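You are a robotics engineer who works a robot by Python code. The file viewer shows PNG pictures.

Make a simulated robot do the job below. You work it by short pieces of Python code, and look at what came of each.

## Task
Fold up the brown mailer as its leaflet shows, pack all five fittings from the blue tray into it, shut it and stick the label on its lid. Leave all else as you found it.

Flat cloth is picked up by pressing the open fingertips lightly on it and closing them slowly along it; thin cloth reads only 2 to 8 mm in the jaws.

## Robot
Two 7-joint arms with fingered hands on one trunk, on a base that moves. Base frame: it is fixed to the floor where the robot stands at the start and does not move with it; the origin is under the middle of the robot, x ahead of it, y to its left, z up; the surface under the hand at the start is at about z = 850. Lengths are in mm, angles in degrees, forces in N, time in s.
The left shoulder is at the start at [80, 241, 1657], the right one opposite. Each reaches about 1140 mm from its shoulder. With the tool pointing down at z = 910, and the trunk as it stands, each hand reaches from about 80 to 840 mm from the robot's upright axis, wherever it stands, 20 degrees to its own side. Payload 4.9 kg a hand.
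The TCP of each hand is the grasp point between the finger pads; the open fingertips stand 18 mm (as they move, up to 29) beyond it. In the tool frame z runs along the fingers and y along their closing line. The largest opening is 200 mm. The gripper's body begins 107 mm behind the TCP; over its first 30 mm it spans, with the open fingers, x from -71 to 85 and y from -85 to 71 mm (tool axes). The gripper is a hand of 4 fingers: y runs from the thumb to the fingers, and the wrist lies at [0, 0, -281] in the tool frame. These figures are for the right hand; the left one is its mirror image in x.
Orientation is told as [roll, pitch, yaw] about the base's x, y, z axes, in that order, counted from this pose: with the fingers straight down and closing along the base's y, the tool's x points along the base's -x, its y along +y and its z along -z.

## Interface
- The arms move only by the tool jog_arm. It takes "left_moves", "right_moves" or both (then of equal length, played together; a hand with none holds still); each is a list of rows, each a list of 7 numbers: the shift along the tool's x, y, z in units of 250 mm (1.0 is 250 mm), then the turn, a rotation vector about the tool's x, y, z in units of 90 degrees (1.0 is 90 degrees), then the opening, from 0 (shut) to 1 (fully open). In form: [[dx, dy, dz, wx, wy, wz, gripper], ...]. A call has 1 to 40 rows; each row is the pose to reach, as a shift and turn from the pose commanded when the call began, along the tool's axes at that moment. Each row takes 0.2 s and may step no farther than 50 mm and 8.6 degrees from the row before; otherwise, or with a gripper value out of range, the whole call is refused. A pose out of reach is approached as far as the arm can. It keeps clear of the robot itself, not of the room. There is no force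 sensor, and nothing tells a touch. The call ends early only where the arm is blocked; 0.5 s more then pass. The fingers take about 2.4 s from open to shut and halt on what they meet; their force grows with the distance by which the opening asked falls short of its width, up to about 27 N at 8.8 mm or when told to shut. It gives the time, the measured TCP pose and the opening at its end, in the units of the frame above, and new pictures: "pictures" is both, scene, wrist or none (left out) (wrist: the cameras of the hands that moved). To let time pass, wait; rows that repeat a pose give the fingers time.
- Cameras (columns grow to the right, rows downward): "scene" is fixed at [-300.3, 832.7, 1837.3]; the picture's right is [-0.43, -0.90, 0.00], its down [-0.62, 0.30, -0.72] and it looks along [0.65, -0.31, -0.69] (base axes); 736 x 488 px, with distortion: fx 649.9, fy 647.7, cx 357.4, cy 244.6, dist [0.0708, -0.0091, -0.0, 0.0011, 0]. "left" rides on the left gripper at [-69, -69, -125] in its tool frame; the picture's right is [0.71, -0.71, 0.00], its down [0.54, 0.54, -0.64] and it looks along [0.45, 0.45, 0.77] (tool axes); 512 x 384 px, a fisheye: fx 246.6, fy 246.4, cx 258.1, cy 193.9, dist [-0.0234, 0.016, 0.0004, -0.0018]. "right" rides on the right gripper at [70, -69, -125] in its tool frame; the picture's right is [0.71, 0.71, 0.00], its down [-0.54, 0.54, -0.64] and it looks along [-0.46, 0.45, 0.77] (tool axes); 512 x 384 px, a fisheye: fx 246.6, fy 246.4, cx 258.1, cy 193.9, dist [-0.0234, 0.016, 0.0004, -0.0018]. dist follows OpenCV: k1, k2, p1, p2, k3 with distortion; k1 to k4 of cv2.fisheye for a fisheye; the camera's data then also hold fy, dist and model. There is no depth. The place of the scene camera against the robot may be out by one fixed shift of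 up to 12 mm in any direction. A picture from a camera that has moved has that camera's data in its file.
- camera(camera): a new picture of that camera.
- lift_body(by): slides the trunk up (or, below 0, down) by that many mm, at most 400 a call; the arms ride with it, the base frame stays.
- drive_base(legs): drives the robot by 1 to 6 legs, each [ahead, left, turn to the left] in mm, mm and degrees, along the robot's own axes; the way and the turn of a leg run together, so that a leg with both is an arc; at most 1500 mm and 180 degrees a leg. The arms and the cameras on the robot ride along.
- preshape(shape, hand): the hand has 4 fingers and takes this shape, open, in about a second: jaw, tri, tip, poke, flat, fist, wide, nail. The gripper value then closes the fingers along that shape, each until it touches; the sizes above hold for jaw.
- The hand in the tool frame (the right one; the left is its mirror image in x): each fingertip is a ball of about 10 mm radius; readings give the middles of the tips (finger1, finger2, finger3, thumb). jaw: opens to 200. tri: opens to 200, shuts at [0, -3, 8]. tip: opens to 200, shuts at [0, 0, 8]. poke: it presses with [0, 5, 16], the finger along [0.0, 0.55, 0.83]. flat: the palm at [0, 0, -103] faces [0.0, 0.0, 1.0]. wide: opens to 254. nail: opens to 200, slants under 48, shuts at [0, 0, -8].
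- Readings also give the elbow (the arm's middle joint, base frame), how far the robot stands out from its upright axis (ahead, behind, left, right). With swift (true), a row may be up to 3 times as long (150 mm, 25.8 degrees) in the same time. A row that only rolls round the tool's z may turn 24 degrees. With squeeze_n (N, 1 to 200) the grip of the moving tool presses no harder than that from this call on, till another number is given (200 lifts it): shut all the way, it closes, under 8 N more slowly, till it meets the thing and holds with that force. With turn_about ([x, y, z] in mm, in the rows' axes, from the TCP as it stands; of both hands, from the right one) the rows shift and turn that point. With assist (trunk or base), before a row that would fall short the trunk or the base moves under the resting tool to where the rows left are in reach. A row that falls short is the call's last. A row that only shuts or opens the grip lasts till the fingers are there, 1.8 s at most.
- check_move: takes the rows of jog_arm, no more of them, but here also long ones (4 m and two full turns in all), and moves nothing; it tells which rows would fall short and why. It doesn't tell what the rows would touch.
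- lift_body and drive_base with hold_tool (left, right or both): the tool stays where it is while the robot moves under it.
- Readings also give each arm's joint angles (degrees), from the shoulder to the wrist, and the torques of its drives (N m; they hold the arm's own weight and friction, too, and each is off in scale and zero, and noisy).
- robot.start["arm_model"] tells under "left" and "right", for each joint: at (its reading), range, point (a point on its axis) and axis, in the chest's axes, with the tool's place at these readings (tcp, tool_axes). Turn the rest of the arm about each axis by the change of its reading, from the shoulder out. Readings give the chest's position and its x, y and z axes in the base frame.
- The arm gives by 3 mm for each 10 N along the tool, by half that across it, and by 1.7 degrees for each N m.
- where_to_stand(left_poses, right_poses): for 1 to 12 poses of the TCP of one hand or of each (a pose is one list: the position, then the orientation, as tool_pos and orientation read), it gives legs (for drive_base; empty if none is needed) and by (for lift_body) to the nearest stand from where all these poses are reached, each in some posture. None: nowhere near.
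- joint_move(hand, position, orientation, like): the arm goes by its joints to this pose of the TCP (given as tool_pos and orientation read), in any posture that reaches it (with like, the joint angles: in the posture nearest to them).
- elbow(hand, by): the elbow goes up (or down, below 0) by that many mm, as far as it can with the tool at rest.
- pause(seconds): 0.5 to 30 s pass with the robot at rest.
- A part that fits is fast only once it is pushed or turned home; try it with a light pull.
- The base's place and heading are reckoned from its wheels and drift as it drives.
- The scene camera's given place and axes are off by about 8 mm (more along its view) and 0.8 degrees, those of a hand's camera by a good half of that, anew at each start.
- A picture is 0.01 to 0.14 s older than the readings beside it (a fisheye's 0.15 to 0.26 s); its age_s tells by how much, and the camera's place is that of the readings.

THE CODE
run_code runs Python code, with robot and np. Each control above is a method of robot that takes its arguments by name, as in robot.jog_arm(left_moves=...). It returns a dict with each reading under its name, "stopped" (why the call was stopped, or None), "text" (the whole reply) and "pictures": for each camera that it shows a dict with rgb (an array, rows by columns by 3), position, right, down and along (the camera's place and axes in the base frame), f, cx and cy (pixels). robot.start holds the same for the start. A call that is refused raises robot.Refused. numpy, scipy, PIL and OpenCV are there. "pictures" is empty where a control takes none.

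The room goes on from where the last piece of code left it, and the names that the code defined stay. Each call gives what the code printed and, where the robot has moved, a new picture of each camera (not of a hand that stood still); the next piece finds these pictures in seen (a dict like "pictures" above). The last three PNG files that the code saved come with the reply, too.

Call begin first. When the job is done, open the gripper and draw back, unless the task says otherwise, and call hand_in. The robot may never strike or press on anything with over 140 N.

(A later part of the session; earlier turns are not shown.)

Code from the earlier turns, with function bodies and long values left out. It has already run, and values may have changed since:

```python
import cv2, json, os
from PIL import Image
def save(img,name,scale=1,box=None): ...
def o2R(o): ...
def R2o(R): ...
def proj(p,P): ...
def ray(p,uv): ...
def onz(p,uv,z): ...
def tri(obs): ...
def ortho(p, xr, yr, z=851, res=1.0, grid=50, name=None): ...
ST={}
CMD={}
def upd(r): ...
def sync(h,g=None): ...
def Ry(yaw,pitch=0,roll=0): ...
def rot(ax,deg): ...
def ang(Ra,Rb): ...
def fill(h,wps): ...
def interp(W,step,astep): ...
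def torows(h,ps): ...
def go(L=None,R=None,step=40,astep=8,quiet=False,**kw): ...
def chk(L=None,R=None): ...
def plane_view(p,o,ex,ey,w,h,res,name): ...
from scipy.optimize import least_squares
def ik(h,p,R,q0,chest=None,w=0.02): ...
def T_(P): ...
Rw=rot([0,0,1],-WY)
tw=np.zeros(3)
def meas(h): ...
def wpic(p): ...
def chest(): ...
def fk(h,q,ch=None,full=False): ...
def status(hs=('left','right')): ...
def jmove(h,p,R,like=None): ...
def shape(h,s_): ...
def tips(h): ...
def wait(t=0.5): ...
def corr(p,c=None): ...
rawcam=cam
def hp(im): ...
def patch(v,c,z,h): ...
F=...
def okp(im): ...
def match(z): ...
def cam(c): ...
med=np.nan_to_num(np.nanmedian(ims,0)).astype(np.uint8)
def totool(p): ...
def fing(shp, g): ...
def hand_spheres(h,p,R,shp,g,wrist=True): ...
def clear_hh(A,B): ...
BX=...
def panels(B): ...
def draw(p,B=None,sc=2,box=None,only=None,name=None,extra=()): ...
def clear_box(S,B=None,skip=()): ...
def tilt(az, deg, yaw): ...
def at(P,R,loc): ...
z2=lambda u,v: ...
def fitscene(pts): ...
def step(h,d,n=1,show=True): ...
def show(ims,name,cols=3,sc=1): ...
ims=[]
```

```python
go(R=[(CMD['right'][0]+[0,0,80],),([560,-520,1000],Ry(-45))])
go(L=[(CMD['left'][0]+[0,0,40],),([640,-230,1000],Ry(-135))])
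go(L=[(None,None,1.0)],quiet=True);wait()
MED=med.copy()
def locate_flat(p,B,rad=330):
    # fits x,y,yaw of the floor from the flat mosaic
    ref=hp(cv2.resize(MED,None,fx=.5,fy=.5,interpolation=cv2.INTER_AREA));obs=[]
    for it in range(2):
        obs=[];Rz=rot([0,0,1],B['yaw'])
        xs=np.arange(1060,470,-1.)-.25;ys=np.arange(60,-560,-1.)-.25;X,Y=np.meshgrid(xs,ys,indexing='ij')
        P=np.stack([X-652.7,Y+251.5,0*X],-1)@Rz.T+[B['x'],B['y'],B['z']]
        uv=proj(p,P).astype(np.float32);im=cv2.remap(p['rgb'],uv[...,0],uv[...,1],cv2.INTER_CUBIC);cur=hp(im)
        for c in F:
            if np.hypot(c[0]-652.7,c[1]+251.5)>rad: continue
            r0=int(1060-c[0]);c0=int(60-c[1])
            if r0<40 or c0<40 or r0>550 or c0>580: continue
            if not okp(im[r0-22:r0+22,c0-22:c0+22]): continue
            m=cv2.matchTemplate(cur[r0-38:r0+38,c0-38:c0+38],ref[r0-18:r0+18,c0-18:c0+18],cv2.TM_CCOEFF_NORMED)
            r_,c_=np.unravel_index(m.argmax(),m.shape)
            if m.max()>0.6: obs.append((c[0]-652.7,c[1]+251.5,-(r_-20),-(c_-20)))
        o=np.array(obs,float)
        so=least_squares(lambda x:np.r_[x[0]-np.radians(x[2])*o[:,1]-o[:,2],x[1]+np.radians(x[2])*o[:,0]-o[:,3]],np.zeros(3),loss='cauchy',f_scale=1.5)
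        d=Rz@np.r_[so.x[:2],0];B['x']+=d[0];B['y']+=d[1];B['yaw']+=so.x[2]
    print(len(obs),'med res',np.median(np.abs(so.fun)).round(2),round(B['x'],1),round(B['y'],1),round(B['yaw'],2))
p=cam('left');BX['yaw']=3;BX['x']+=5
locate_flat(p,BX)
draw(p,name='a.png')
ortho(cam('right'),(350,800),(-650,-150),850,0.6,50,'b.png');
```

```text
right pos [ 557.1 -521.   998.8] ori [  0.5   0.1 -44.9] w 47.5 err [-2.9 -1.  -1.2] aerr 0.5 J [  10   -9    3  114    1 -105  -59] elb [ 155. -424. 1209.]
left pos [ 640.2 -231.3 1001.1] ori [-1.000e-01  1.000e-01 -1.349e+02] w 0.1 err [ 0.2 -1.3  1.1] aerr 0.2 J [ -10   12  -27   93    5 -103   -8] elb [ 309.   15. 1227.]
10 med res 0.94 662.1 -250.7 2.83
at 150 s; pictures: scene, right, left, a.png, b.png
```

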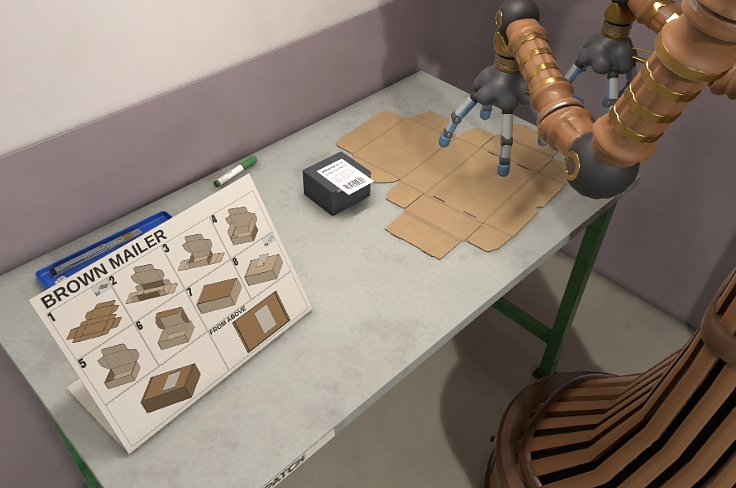

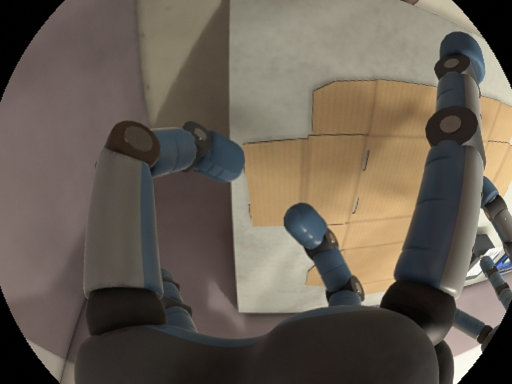

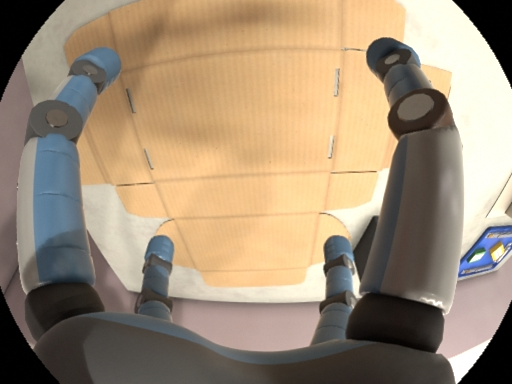

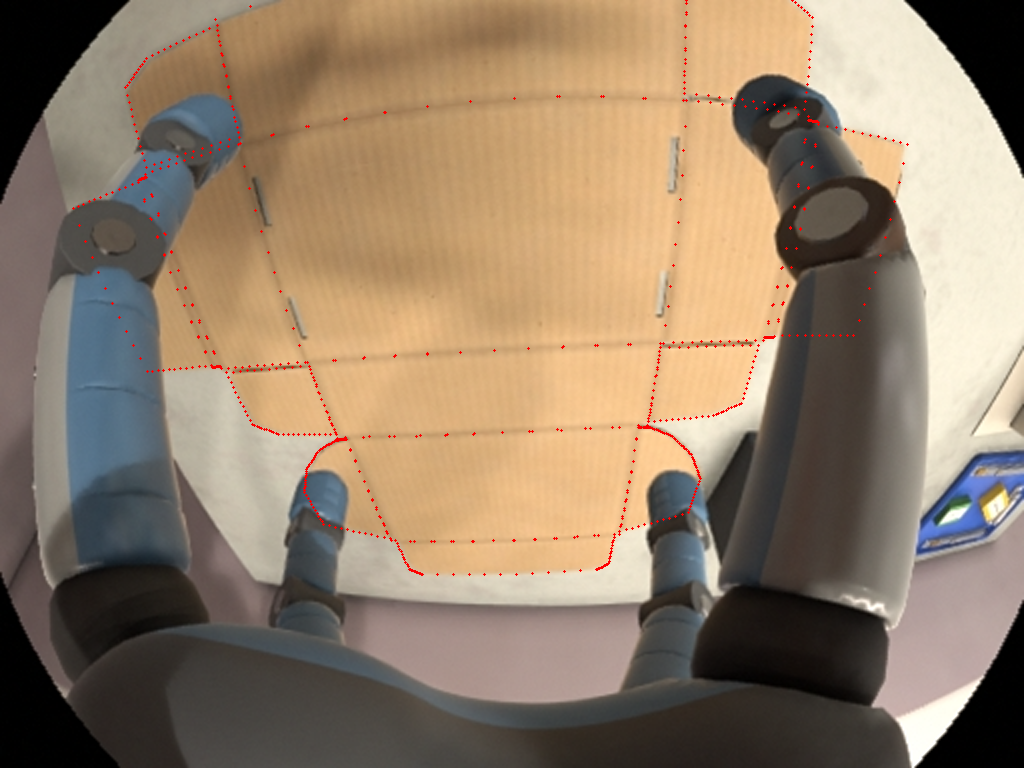

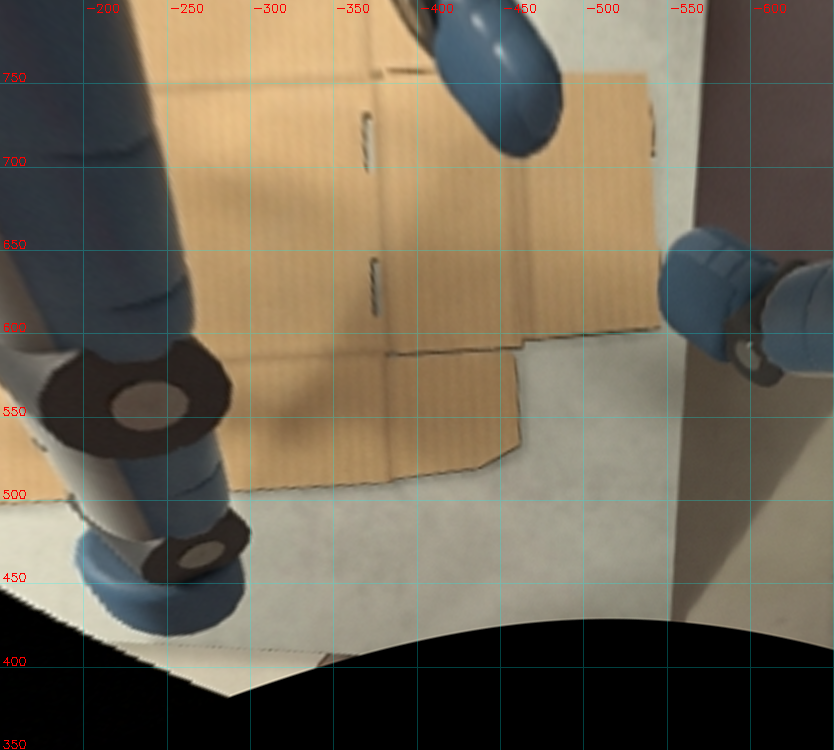

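```python
Rb=tilt(30,25,-195)
chk(R=[([450,-620,1030],Ry(-120)),([380,-680,1030],Rb)])
go(R=[([450,-620,1030],Ry(-120)),([380,-680,1030],Rb)]);wait()
p=cam('right');ortho(p,(-900,900),(-1300,500),0,2.5,200,'a.png');
```

```text
every row is in reach
right fingertips at the last pose, as now bent (base frame): [[740.0, -488.0, 997.0], [604.0, -529.0, 1045.0], [463.0, -505.0, 1081.0], [595.0, -468.0, 1025.0]]
right pos [ 377.4 -682.9 1028.7] ori [ 17.9 -17.4 162.7] w 47.5 err [-2.6 -2.9 -1.3] aerr 0.5 J [  35  -12   -2  118  -25 -115   62] elb [ 139. -393. 1212.]
at 156 s; pictures: scene, right, a.png
```

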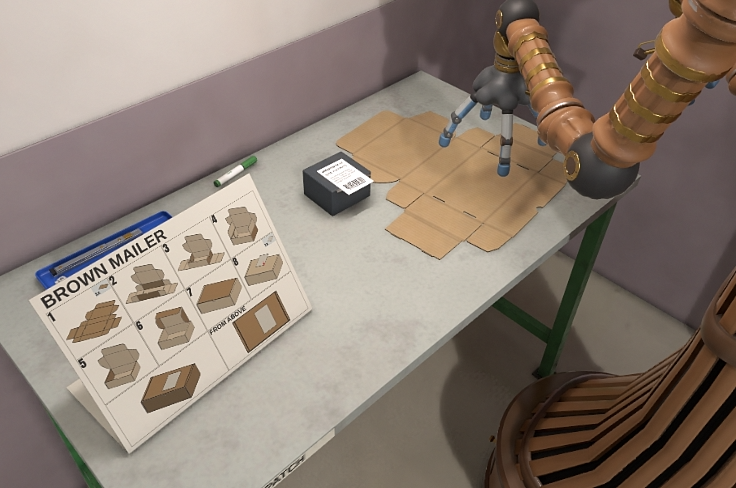

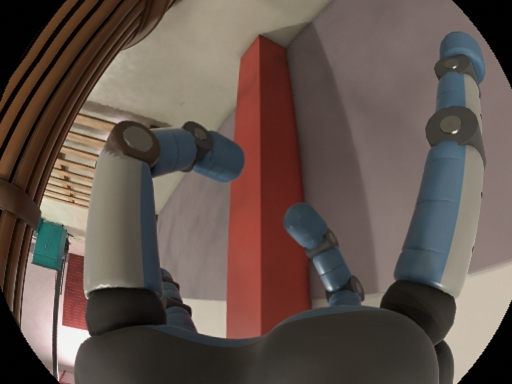

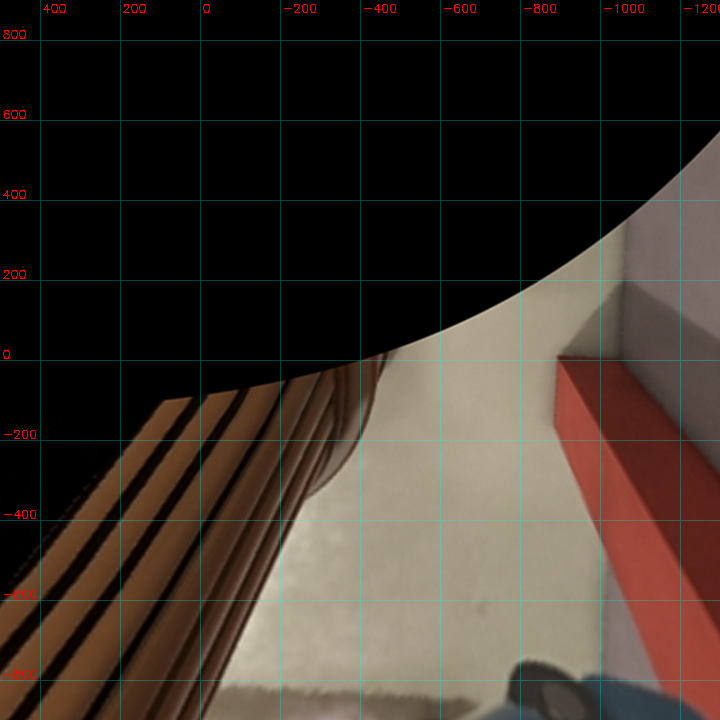

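```python
go(R=[([450,-620,1030],Ry(-120)),([560,-520,1020],Ry(-45))])
SCN=cam('scene')
Rd=rot([0,0,1],3.2)
SCN['position']=Rd@SCN['position']
for k in('right','down','along'):SCN[k]=Rd@SCN[k]
Rw=Rd@Rw
c=Rd@np.array([BX['x'],BX['y'],0]);BX['x'],BX['y']=c[:2];BX['yaw']+=3.2
def cam(c):
    r=rawcam(c)
    if c=='scene': q=dict(SCN);q['rgb']=r['rgb'];return q
    return corr(r)
def shiftframe(dx,dy,dyaw,about):
    # measured -> true: rotate by dyaw about 'about', then shift
    global Rw,tw
    Rd=rot([0,0,1],dyaw);a=np.array([about[0],about[1],0.]);Rw=Rd@Rw;tw=Rd@(tw-a)+a+[dx,dy,0]
    for h in CMD: CMD[h][0]=Rd@(CMD[h][0]-a)+a+[dx,dy,0];CMD[h][1]=Rd@CMD[h][1]
def drive(legs,**kw):
    old={h:(CMD[h][0]-meas(h)[0]) for h in CMD}
    r=upd(robot.drive_base(legs=legs,**kw));print(r['stopped']);wait()
    for h in CMD: sync(h)
    x,y,hd=ST['robot x, y, heading'];print('base',(Rw@np.array([x,y,0])+tw).round(),round(hd+np.degrees(np.arctan2(Rw[1,0],Rw[0,0])),1))
drive([[-170,0,-3]])
go(L=[([640,-200,1000],Ry(-135))]);wait()
B2=dict(BX);p=cam('left');locate_flat(p,B2);print(BX['x'],BX['y'],BX['yaw'])
```

```text
right pos [ 558.1 -521.4 1018.1] ori [ -0.1   0.  -44.7] w 47.5 err [-1.9 -1.4 -1.9] aerr 0.3 J [  10   -8    4  116    1 -108  -59] elb [ 162. -422. 1211.]
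None
base [ -53. -183.    0.] 0.0
left pos [ 639.6 -199.3  999.3] ori [-2.000e-01 -1.000e-01 -1.347e+02] w 199.5 err [-0.4  0.7 -0.7] aerr 0.4 J [ -9  29 -23  68  11 -95 -14] elb [ 273.    5. 1286.]
10 med res 0.18 675.3 -215.3 6.15
675.0157650642547 -213.38945263248297 6.029769561673728
at 165 s; pictures: scene, right, left
```

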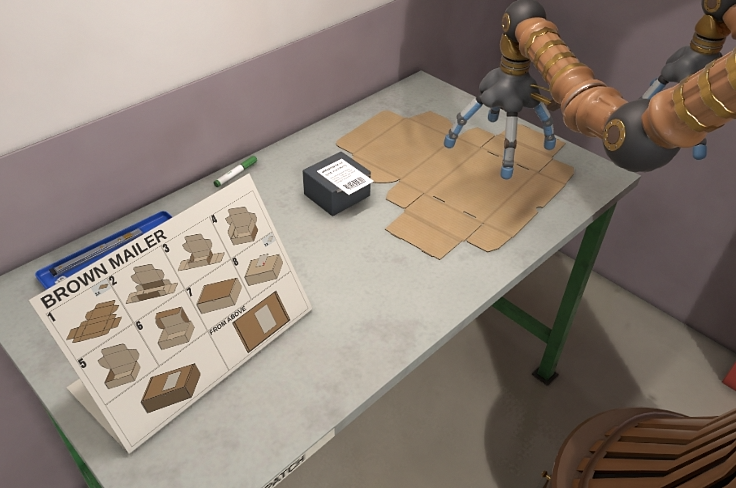

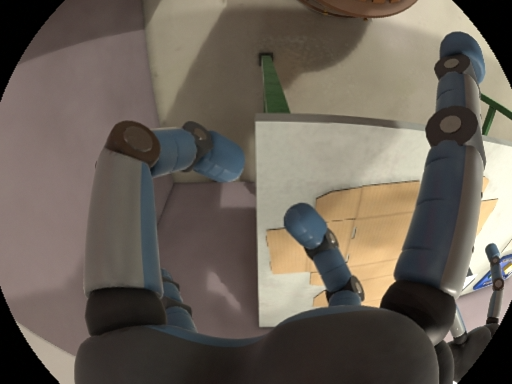

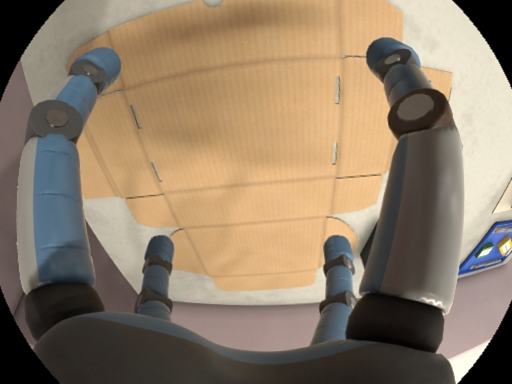

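```python
BX.update(B2)
def bw(X,Y,Z=0,B=None):
    B=BX if B is None else B
    return rot([0,0,1],B['yaw'])@np.array([X,Y,Z],float)+[B['x'],B['y'],B['z']]
go(L=[(None,None,0.35)],quiet=True);wait()
RH=Ry(-135+BX['yaw']);pH=bw(18,55,18)
go(L=[(pH+[0,0,40],RH),(pH+[0,0,5],RH)])
step('left',[0,0,-2],5)
```

```text
left pos [ 685.4 -159.1  876.2] ori [ 1.000e-01  2.000e-01 -1.289e+02] w 70.7 err [-1.9 -0.4  0.7] aerr 0.2 J [-12  40 -20  32  13 -70 -16] elb [ 329.  -22. 1338.]
[ 687.3 -158.7  873.5] err [-1.8 -0.6 -0.6] a 0.2 tipz [865.5 864.7 865.2 864.7] tq [-1.1 25.8  2.6 15.3  0.4 -0.1  0.1]
[ 687.3 -158.7  871.5] err [ 0.3 -0.4  1.7] a 0.3 tipz [865.8 865.  865.5 865. ] tq [-1.3 25.5  2.3 14.   0.3  0.   0.2]
[ 687.3 -158.7  869.5] err [ 0.6 -0.5  3.3] a 0.2 tipz [865.5 864.6 865.  864.6] tq [-1.1 24.   2.6 12.2  0.2  0.2  0.1]
[ 687.3 -158.7  867.5] err [ 0.3 -0.5  5.3] a 0.2 tipz [865.  864.6 865.  864.6] tq [-2.1 23.3  1.7 12.2  0.3  0.5  0.2]
[ 687.3 -158.7  865.5] err [-0.3 -1.4  7. ] a 0.3 tipz [864.8 864.9 864.8 864.2] tq [-1.3 21.   1.4  9.   0.2  0.6  0.2]
at 173 s; pictures: scene, left
```

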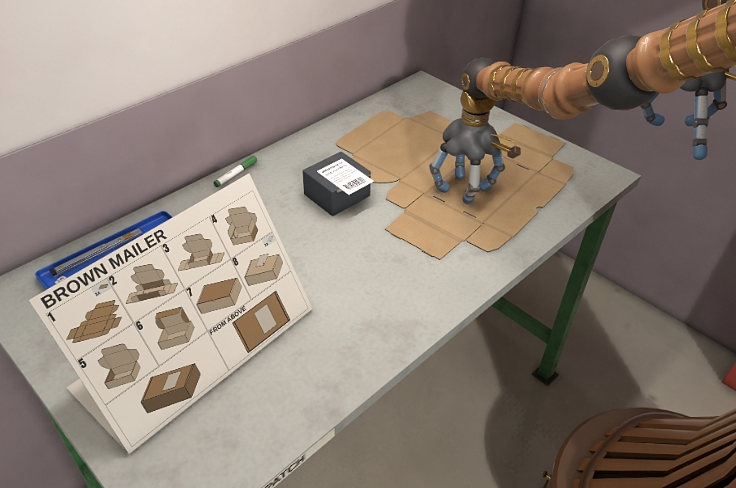

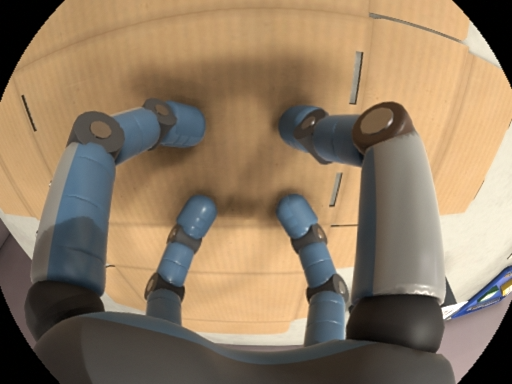

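```python
step('left',[0,0,4],1)
def drag(h,x,y,yaw,step_=15,dz=0):
    p,R,_=CMD[h];c=np.array([BX['x'],BX['y'],0]);W=[]
    for t in np.linspace(0,1,5)[1:]:
        Rd=rot([0,0,1],(yaw-BX['yaw'])*t);W.append((Rd@(p-c)+c+t*np.array([x-c[0],y-c[1],dz]),Rd@R))
    go(**{h[0].upper():W},step=step_,astep=4);BX.update(x=x,y=y,yaw=yaw)
drag('left',650,-225,0);print(tips('left'))
drag('left',532,-225,0);print(tips('left'))
p=cam('left');locate_flat(p,BX);draw(p,name='a.png');
```

```text
[ 687.3 -158.7  869.5] err [-0.8 -1.9  2.9] a 0.2 tipz [864.1 863.8 864.2 863.9] tq [-0.8 24.4  2.4 13.2  0.2  0.2  0.2]
left pos [ 667.4 -170.1  873. ] ori [ 0.000e+00  1.000e-01 -1.349e+02] w 70.4 err [-0.6 -0.1  3.5] aerr 0.1 J [-12  36 -21  38  13 -72 -20] elb [ 316.  -15. 1320.]
[[ 636.  -200.9  864.7]
 [ 699.8 -201.5  864.8]
 [ 698.7 -137.7  865.1]
 [ 635.9 -138.6  864.6]]
left pos [ 548.8 -170.9  872.7] ori [   0.3    0.2 -134.7] w 70.7 err [-1.2 -0.9  3.2] aerr 0.5 J [ -7  16 -23  69   6 -84 -16] elb [ 188.   20. 1238.]
[[ 517.7 -201.9  864.3]
 [ 581.4 -202.2  864.7]
 [ 581.6 -139.2  865. ]
 [ 517.3 -139.6  864.1]]
Traceback (most recent call last):
  File "code30", line 10, in <module>
    p=cam('left');locate_flat(p,BX);draw(p,name='a.png');
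                  ~~~~~~~~~~~^^^^^^
  File "code26", line 23, in locate_flat
    so=least_squares(lambda x:np.r_[x[0]-np.radians(x[2])*o[:,1]-o[:,2],x[1]+np.radians(x[2])*o[:,0]-o[:,3]],np.zeros(3),loss='cauchy',f_scale=1.5)
  File "code26", line 23, in <lambda>
    so=least_squares(lambda x:np.r_[x[0]-np.radians(x[2])*o[:,1]-o[:,2],x[1]+np.radians(x[2])*o[:,0]-o[:,3]],np.zeros(3),loss='cauchy',f_scale=1.5)
                                                          ~^^^^^
IndexError: too many indices for array: array is 1-dimensional, but 2 were indexed
at 177 s; pictures: scene, left
```

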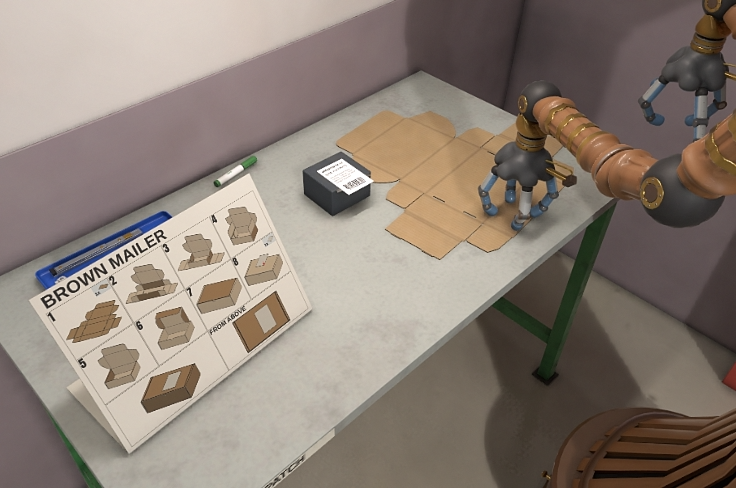

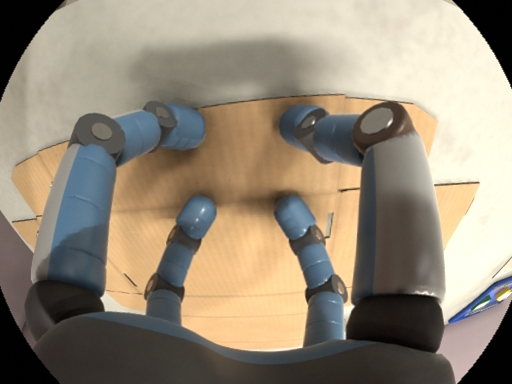

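```python
BX.update(B2)
go(L=[(CMD['left'][0]+[0,0,40],)],quiet=True)
go(L=[(None,None,0.9)],quiet=True)
RH=Ry(-135+BX['yaw']);pH=bw(0,0,18)
go(L=[(pH+[0,0,100],RH)]);wait();p=cam('left');locate_flat(p,BX);pH=bw(0,0,18)
go(L=[(pH+[0,0,6],RH)])
step('left',[0,0,-2],5)
a=cam('left')
drag('left',655,-220,3);b=cam('left');print(ST['left_joint torques'])
show([a['rgb'],b['rgb']],'a.png',2,1.5)
```

```text
left pos [ 675.8 -214.5  970.8] ori [-1.000e-01  1.000e-01 -1.288e+02] w 179.4 err [0.5 0.8 0.3] aerr 0.1 J [-13  35 -20  54  11 -87 -10] elb [ 306.  -19. 1315.]
8 med res 0.25 676.5 -217.0 6.16
left pos [ 680.9 -218.4  874.8] ori [ 1.000e-01  2.000e-01 -1.289e+02] w 179.4 err [ 4.5 -1.4 -1.7] aerr 0.2 J [-20  46 -18  18  15 -63 -13] elb [ 353.  -74. 1377.]
[ 676.5 -217.   874.5] err [ 4.9 -0.3 -1.4] a 0.3 tipz [864.1 864.5 864.8 865.4] tq [-0.4 27.6  1.6 13.8  0.1 -0.1  0.2]
[ 676.5 -217.   872.5] err [ 3.8 -0.9 -0.9] a 0.2 tipz [862.6 862.9 863.3 864. ] tq [-0.5 27.5  1.7 13.4  0.3 -0.1  0.2]
[ 676.5 -217.   870.5] err [ 3.  -1.7  0.8] a 0.1 tipz [863.3 862.6 862.7 863.7] tq [-1.3 25.6  1.8 10.2  0.4 -0.2  0.2]
[ 676.5 -217.   868.5] err [ 3.1 -1.6  2.5] a 0.2 tipz [862.2 863.  863.1 863.3] tq [-1.6 26.6  2.  12.2  0.2  0.1  0.2]
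[ 676.5 -217.   866.5] err [ 1.2 -2.1  4.3] a 0.1 tipz [862.4 862.6 862.5 863.2] tq [-2.4 24.9  1.6 11.   0.3 -0.2  0.2]
left pos [ 652.6 -220.3  871.9] ori [ 0.000e+00 -1.000e-01 -1.318e+02] w 179.0 err [-2.4 -0.3  5.4] aerr 0.2 J [-16  38 -24  34  16 -70 -12] elb [ 317.  -45. 1332.]
[-1.42, 24.6, 3.21, 13.87, 0.21, -0.06, 0.08]
at 188 s; pictures: scene, left, a.png
```

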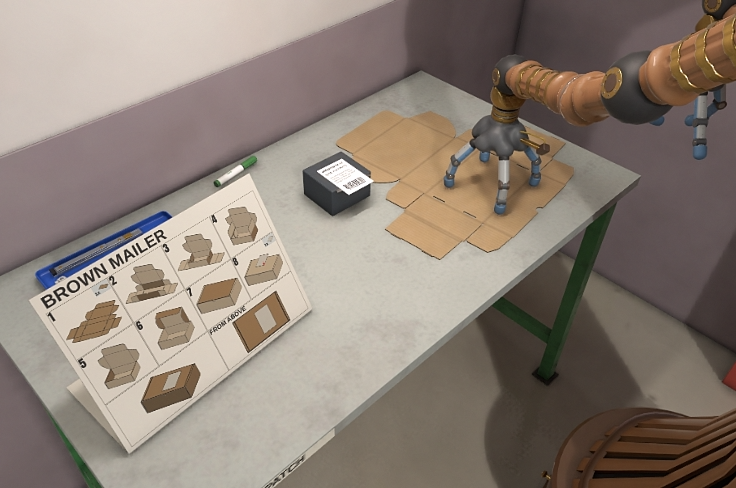

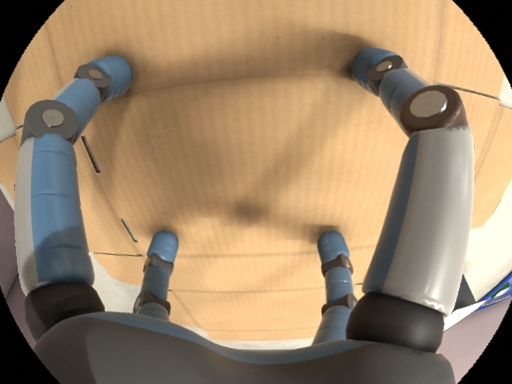

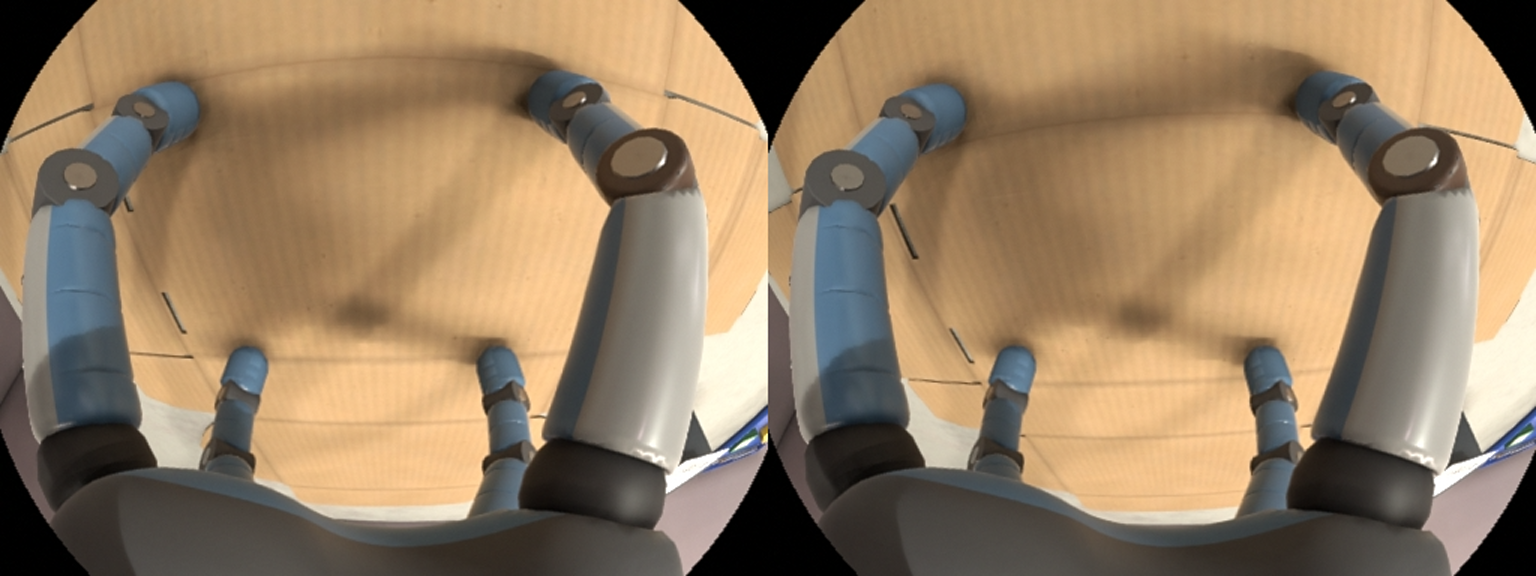

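```python
BX.update(x=676.5,y=-217,yaw=6.16)
go(L=[(CMD['left'][0]+[0,0,120],),([640,-100,1060],Ry(-135))],R=[(None,),([560,-500,1080],Ry(-45))])
def lift(by):
    r=upd(robot.lift_body(by=by));wait()
    if r['stopped']: print(r['stopped'])
    for h in CMD: sync(h)
lift(-70)
go(L=[(None,None,1.0),([680,40,1000],Ry(-135))]);wait();d1=cam('left')
go(L=[([700,160,1000],Ry(-170))]);wait();d2=cam('left')
show([draw(d1,False,3,(130,60,400,290)),draw(d2,False,3,(130,60,400,290))],'a.png',2)
```

```text
left pos [ 638.  -101.1 1062.8] ori [ 1.00e-01  2.00e-01 -1.35e+02] w 180.1 err [-2.  -1.1  2.8] aerr 0.2 J [   2   25  -24   84   10 -106  -22] elb [ 252.   49. 1268.]
right pos [ 559.3 -501.6 1081.1] ori [ -0.2  -0.1 -45.1] w 47.5 err [-0.7 -1.6  1.1] aerr 0.2 J [   7   13    1  102    0 -114  -53] elb [ 165. -444. 1231.]
left pos [ 680.7   40.  1002.6] ori [  -0.3    0.  -135. ] w 199.8 err [0.7 0.  2.6] aerr 0.3 J [  13   29  -22   79   10 -106  -36] elb [ 273.   95. 1214.]
left pos [700.8 160.1 999.2] ori [   0.    -0.4 -169.9] w 199.8 err [ 0.8  0.1 -0.8] aerr 0.4 J [  25   33  -27   73   15 -103  -79] elb [ 282.  155. 1233.]
at 198 s; pictures: scene, right, left, a.png
```

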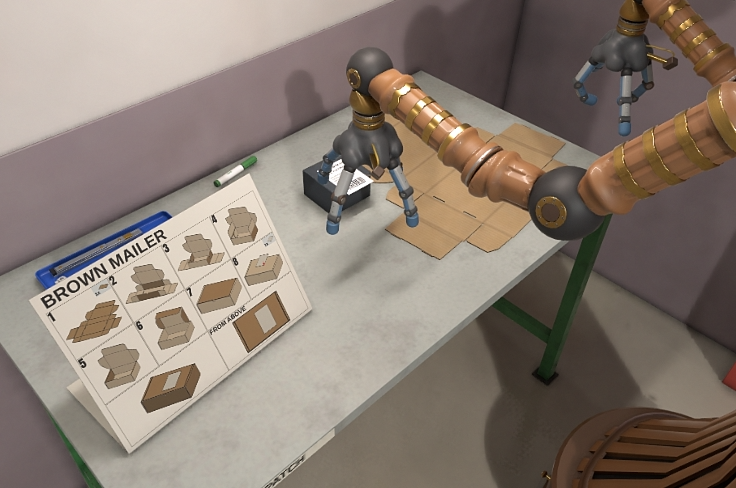

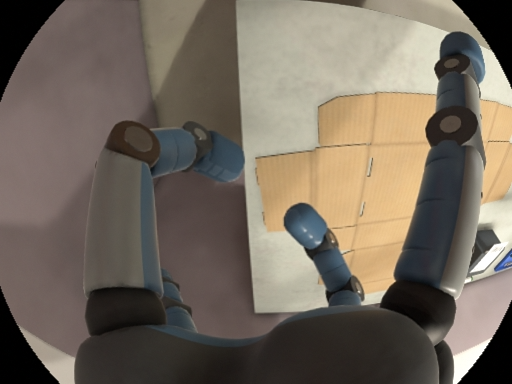

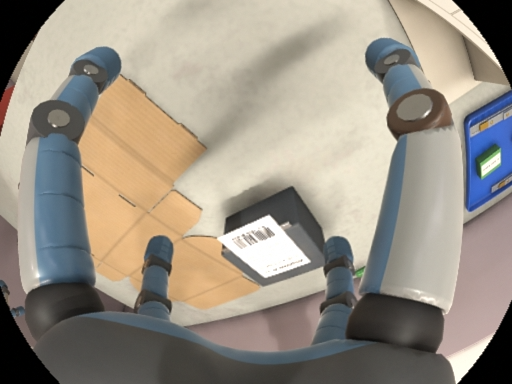

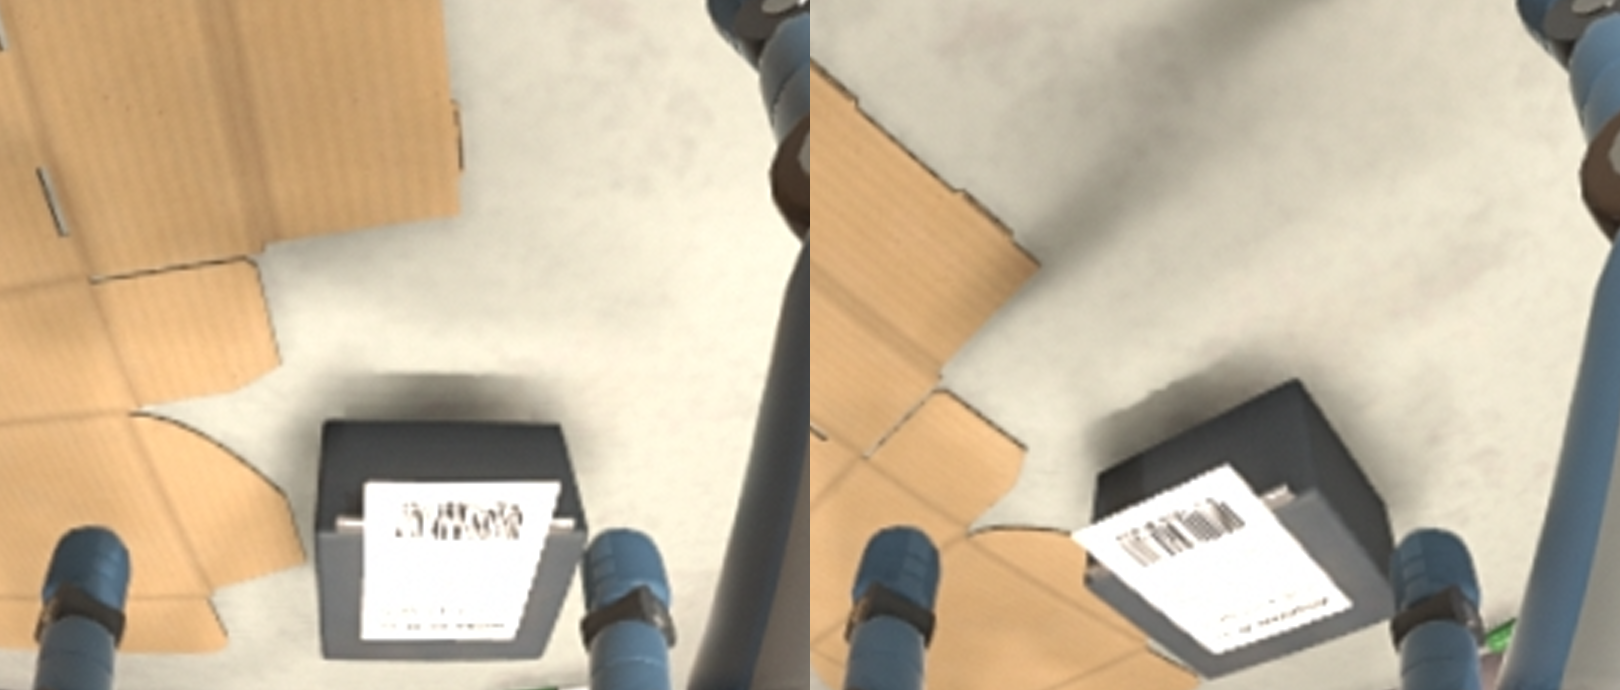

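```python
def zp(u,v,sc,x0,y0): return np.array([x0+(u+.5)/sc-.5,y0+(v+.5)/sc-.5])
sc=cam('scene')
LAB=[]
for n,a,b in [('lab FR',(364,481),(1072,535)),('lab FL',(560,481),(1228,464)),('lab BR',(360,639),(1222,651)),('lab BL',(516,640),(1353,604)),('box top FL',(586,531),(1320,490)),('box bot FL',(560,424),(1298,379)),('box bot FR',(325,420),(1099,472))]:
    X,e=tri([(d1,zp(*a,3,130,60)),(d2,zp(b[0]-810,b[1],3,130,60))]);print(n,X.round(1),e);LAB.append(X)
locate_flat(d1,BX)
```

```text
lab FR [797.9  40.  922.2] [array([ 0. , -0.2]), array([0.1, 0.2])]
lab FL [798.9 118.  923.8] [array([-0. ,  0.1]), array([-0. , -0.1])]
lab BR [920.4  34.4 918.8] [array([ 0.1, -0.6]), array([0.1, 0.6])]
lab BL [912.8 114.2 926.3] [array([ 0.1, -0.8]), array([0.2, 0.8])]
box top FL [837.2 137.2 918.9] [array([-0. ,  0.2]), array([-0. , -0.2])]
box bot FL [835.  137.3 849.7] [array([-0.,  0.]), array([-0., -0.])]
box bot FR [831.1  18.8 847.2] [array([ 0.1, -0.7]), array([0.2, 0.6])]
4 med res 0.11 674.6 -217.0 6.22
at 198 s; pictures: none, as the robot has not moved
```

```python
shape('right','jaw')
go(L=[([680,60,1000],Ry(-135),0.0)],R=[([600,-470,1020],Ry(-45),0.0)],quiet=True);go(L=[(None,None,0)]*3,R=[(None,None,0)]*3,quiet=True)
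RLp=tilt(186,15,-129);RRp=tilt(186,15,-39)
pl_=at(bw(102,262,14),RLp,[0,0,9]);pr_=at(bw(102,-255,14),RRp,[0,0,9])
S=hand_spheres('left',pl_,RLp,'jaw',0)
Lp=np.array([[798,y,922] for y in range(40,120,5)]);print('label clearance',(np.linalg.norm(S[:,None,:3]-Lp[None],axis=2)-S[:,None,3]).min())
chk(L=[(pl_,RLp)],R=[(pr_,RRp)])
```

```text
label clearance 20.05931188510452
every row is in reach
left fingertips at the last pose, as now bent (base frame): [[673.0, 222.0, 857.0], [749.0, 256.0, 879.0], [714.0, 335.0, 879.0], [633.0, 304.0, 856.0]]
right fingertips at the last pose, as now bent (base frame): [[850.0, -169.0, 857.0], [928.0, -131.0, 880.0], [961.0, -214.0, 879.0], [883.0, -253.0, 856.0]]
at 202 s; pictures: scene, right, left
```

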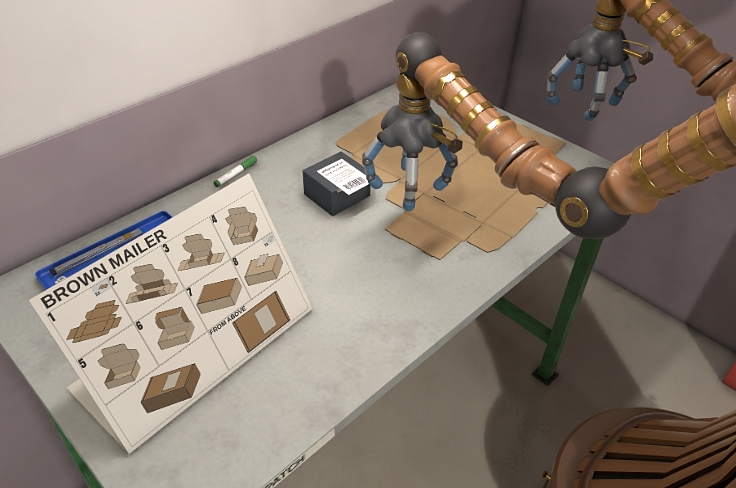

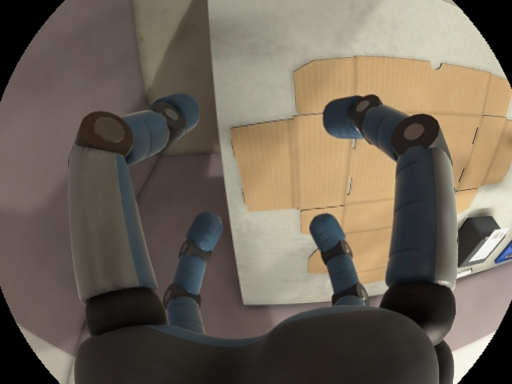

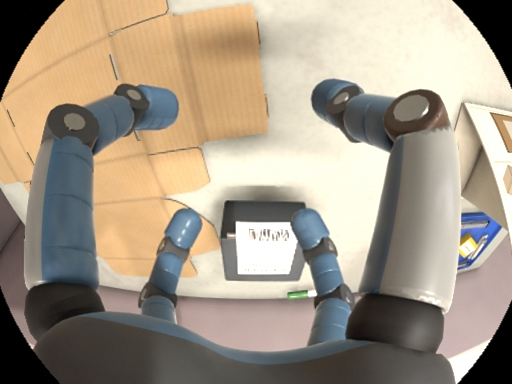

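```python
wait(1);print(ST['left_gripper_width'],ST['right_gripper_width'])
def grip(h,g,**kw):
    for i in range(3):
        w0=ST[h+'_gripper_width'];go(**{h[0].upper():[(None,None,g)]*(1 if i==0 else 4)},quiet=True,**kw)
        w=ST[h+'_gripper_width']
        if abs(w-200*g)<4 or (i>0 and abs(w-w0)<1.0): break
    print(h,'width',ST[h+'_gripper_width'])
grip('left',0);grip('right',0)
go(L=[(pl_+[-20,0,60],RLp),(pl_+[0,0,6],RLp)],R=[(pr_+[-20,0,60],RRp),(pr_+[0,0,6],RRp)])
def touch(h,d=(0,0,-1.5),nmax=14,thr=2.5,back=True):
    # steps along d until the arm gives by thr mm
    d=np.array(d,float);u=d/np.linalg.norm(d);e0=None
    wait(0.5);e0=(meas(h)[0]-CMD[h][0])@u
    for i in range(nmax):
        step(h,d,show=False);e=(meas(h)[0]-CMD[h][0])@u
        if min(e0,0)-e>thr and e<-thr*0.8: break
    print(h,'touch after',i+1,'err',(meas(h)[0]-CMD[h][0]).round(1),'tipz',tips(h)[:,2]);return i+1<nmax
touch('left');touch('right')
```

```text
15.9 14.3
left width 0.0
right width 0.1
left pos [743.2  54.2 882.5] ori [  10.6   10.4 -127.8] w 0.0 err [-2.  -0.1  1.3] aerr 0.3 J [ 12  26 -21  65   6 -75 -32] elb [ 256.   91. 1197.]
right pos [ 799.3 -459.8  878.9] ori [ 10.7 -10.5 -40.4] w 0.1 err [-2.  -0.1 -2.3] aerr 0.4 J [  4  35  -1  48   3 -68 -54] elb [ 318. -445. 1245.]
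left touch after 9 err [-2.7  0.8  4.8] tipz [862.7 863.7 864.3 862. ]
right touch after 7 err [0.3 1.6 2.9] tipz [862.  865.2 865.9 864. ]
at 219 s; pictures: scene, right, left
```

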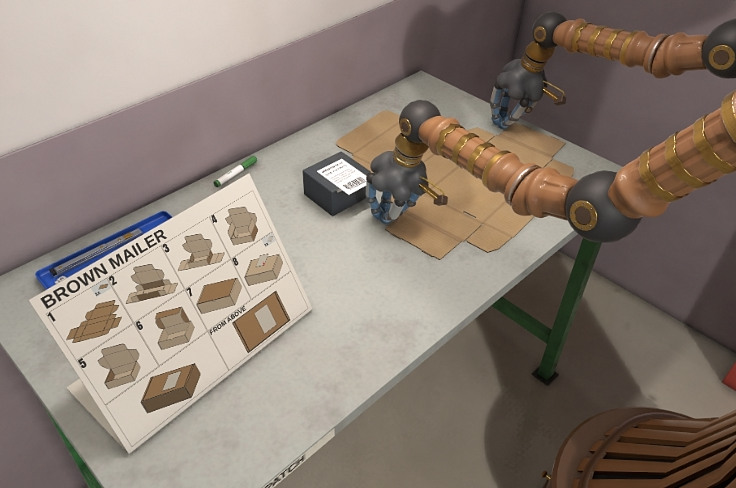

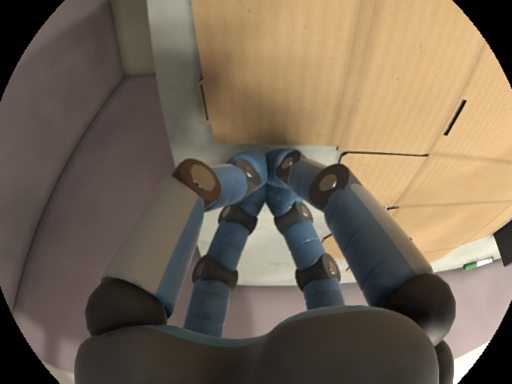

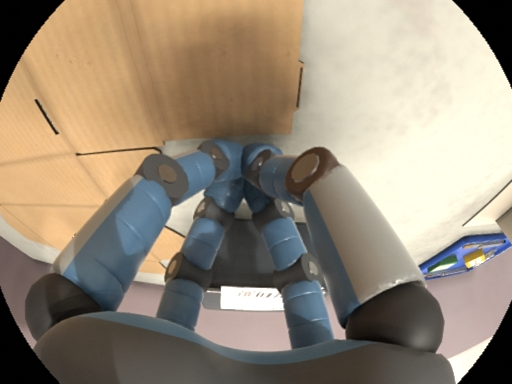

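```python
step('left',[0,0,3],1,False);step('right',[0,0,1.5],1,False)
l0=CMD['left'][0].copy();r0=CMD['right'][0].copy()
go(L=[(l0+[-12,0,0],),(l0+[-45,-5,0],)],R=[(r0+[-12,0,0],),(r0+[-100,-5,0],)],step=12)
print(tips('left'),tips('right'))
```

```text
left pos [697.8  49.9 872.6] ori [  10.7   10.4 -127.8] w 0.0 err [-2.5  0.6  1.9] aerr 0.3 J [ 13  19 -21  73   4 -77 -32] elb [ 212.   88. 1179.]
right pos [ 701.6 -463.8  876.3] ori [ 11.  -10.7 -39.8] w 0.1 err [0.3 0.9 4.1] aerr 0.4 J [  6  19  -1  72   3 -76 -56] elb [ 213. -444. 1177.]
[[694.5  43.  861.9]
 [707.5  44.2 863.8]
 [706.   57.6 864.4]
 [694.1  55.4 863. ]] [[ 697.1 -458.5  864.7]
 [ 709.6 -456.2  867.9]
 [ 711.3 -469.7  868.6]
 [ 698.7 -470.4  866.7]]
at 222 s; pictures: scene, right, left
```

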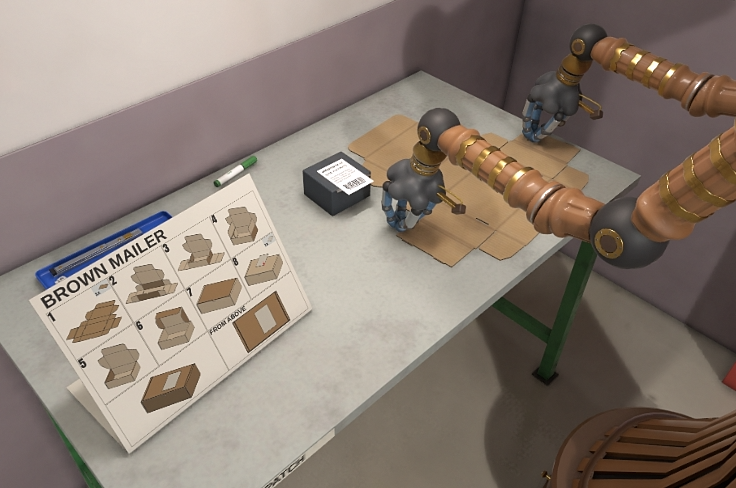

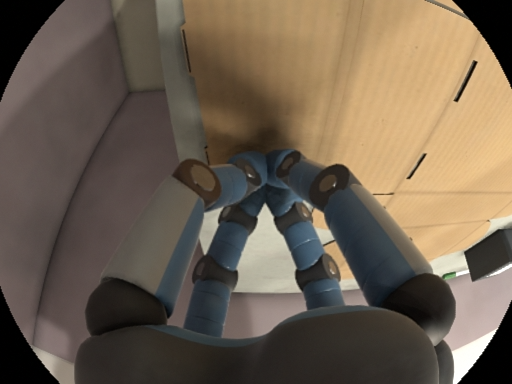

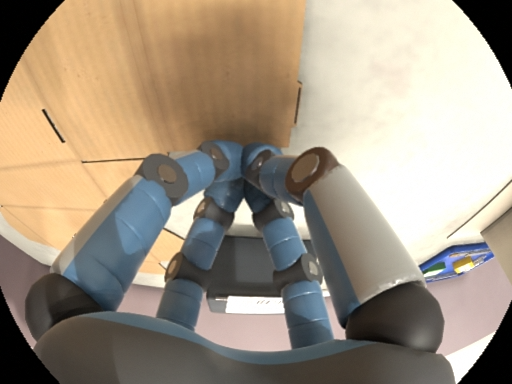

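```python
pr_,pl_=cam('right'),cam('left')
go(R=[(CMD['right'][0]+[0,0,60],)],L=[(CMD['left'][0]+[3,0,60],)],quiet=True);wait()
BX.update(x=632,y=-222,yaw=2.5)
pr_,pl_=cam('right'),cam('left')
for p in (pr_,pl_): locate_flat(p,BX)
show([draw(pr_,sc=1.5),draw(pl_,sc=1.5)],'a.png',2)
```

```text
3 med res 0.22 635.5 -218.8 5.07
3 med res 0.17 634.6 -218.9 5.19
at 224 s; pictures: scene, right, left, a.png
```

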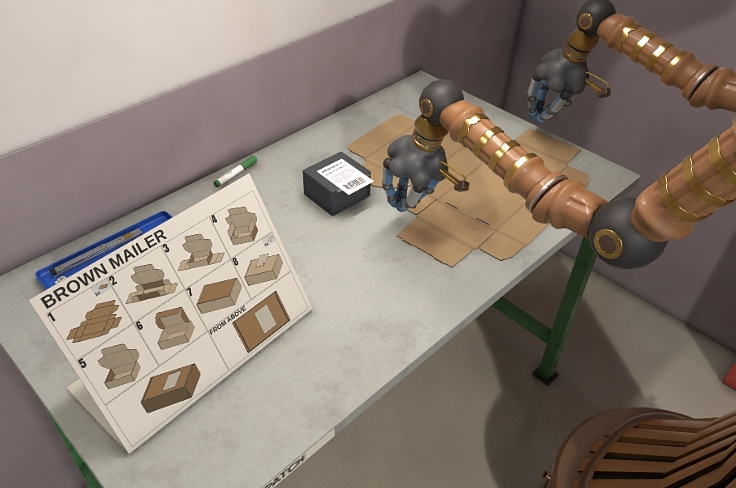

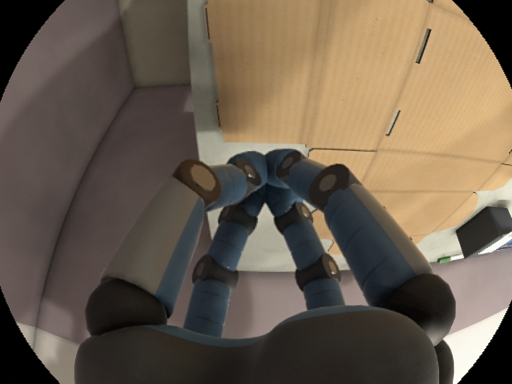

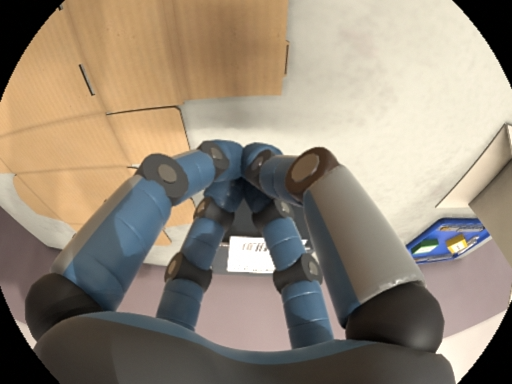

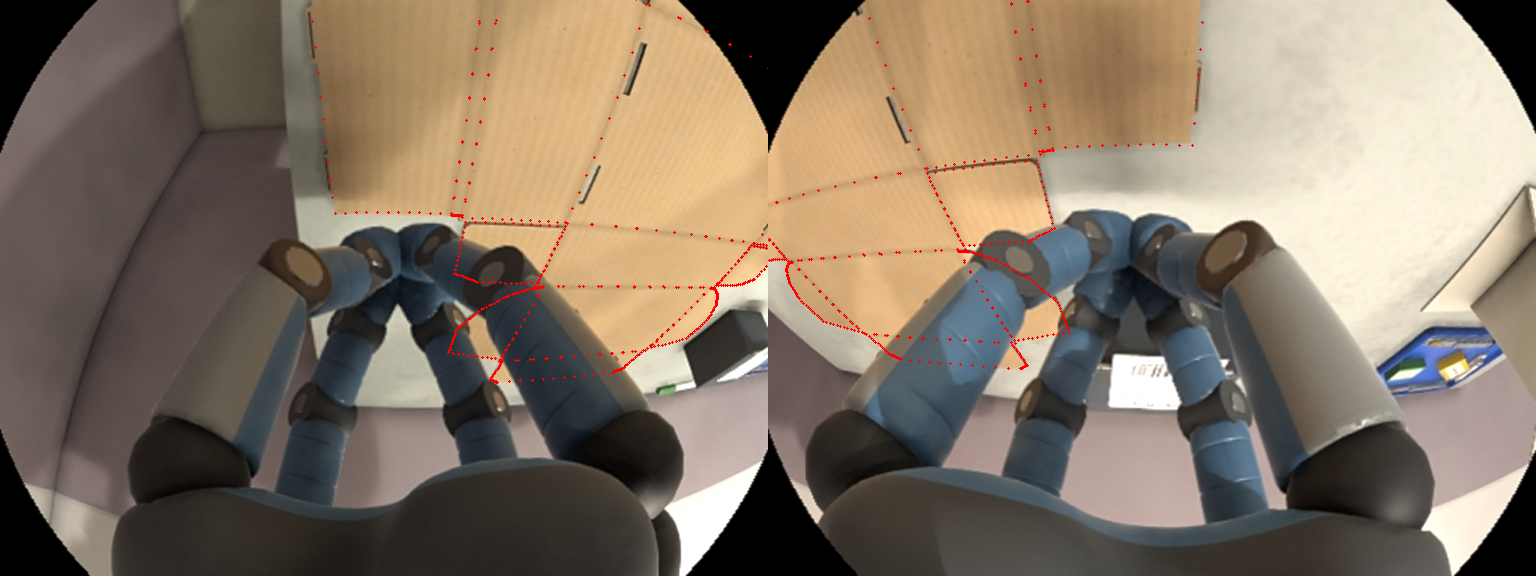

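```python
grip('left',0.25);grip('right',0.25)
RLp=tilt(3,8,-132);RRp=tilt(3,8,-42)
def lowtips(h,R,n=2):
    t=np.array(ST[h+'_fingertips']);i=np.argsort((t@R.T)[:,2])[:n];return t[i].mean(0)
pl_=at(bw(96,245,10),RLp,lowtips('left',RLp));pr_=at(bw(96,-245,10),RRp,lowtips('right',RRp))
go(L=[(pl_+[0,0,50],RLp),(pl_+[0,0,6],RLp)],R=[(pr_+[0,0,50],RRp),(pr_+[0,0,6],RRp)])
touch('left');touch('right')
l0=CMD['left'][0].copy();r0=CMD['right'][0].copy()
go(L=[(l0+[-10,0,0],),(l0+[-25,-3,0],)],R=[(r0+[-10,0,0],),(r0+[-68,-3,0],)],step=8)
print(tips('left'),tips('right'))
```

```text
left width 49.5
right width 50.1
left pos [682.4  30.2 880.5] ori [  -5.9   -5.8 -131.8] w 49.5 err [-2.9 -2.8  0.4] aerr 0.3 J [  8  35 -21  52  14 -92 -34] elb [ 312.   83. 1239.]
right pos [ 731.  -456.2  878.5] ori [ -5.4   5.9 -42.2] w 50.2 err [ 1.7 -0.6 -1.4] aerr 0.4 J [  3  45  -2  31   1 -84 -50] elb [ 370. -445. 1300.]
left touch after 7 err [-1.7 -1.   3.6] tipz [868.8 863.5 863.1 869.1]
right touch after 7 err [ 0.5 -0.6  2.8] tipz [867.6 862.  861.1 867. ]
left pos [658.6  31.2 874.3] ori [  -5.6   -5.5 -131.7] w 50.0 err [-1.8  1.2  4.7] aerr 0.2 J [ 10  30 -22  58  12 -94 -33] elb [ 285.   83. 1225.]
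right pos [ 660.4 -458.2  871.9] ori [ -5.3   5.2 -42.3] w 50.0 err [-0.9  0.3  2.5] aerr 0.6 J [  4  29  -3  58   1 -94 -50] elb [ 280. -439. 1219.]
[[633.9   4.2 869.8]
 [682.5   6.7 864.2]
 [680.   56.7 862.6]
 [632.3  55.1 870.2]] [[ 634.7 -435.2  867.2]
 [ 680.7 -431.8  861.7]
 [ 684.1 -481.2  860.9]
 [ 636.1 -484.1  866.7]]
at 240 s; pictures: scene, right, left
```

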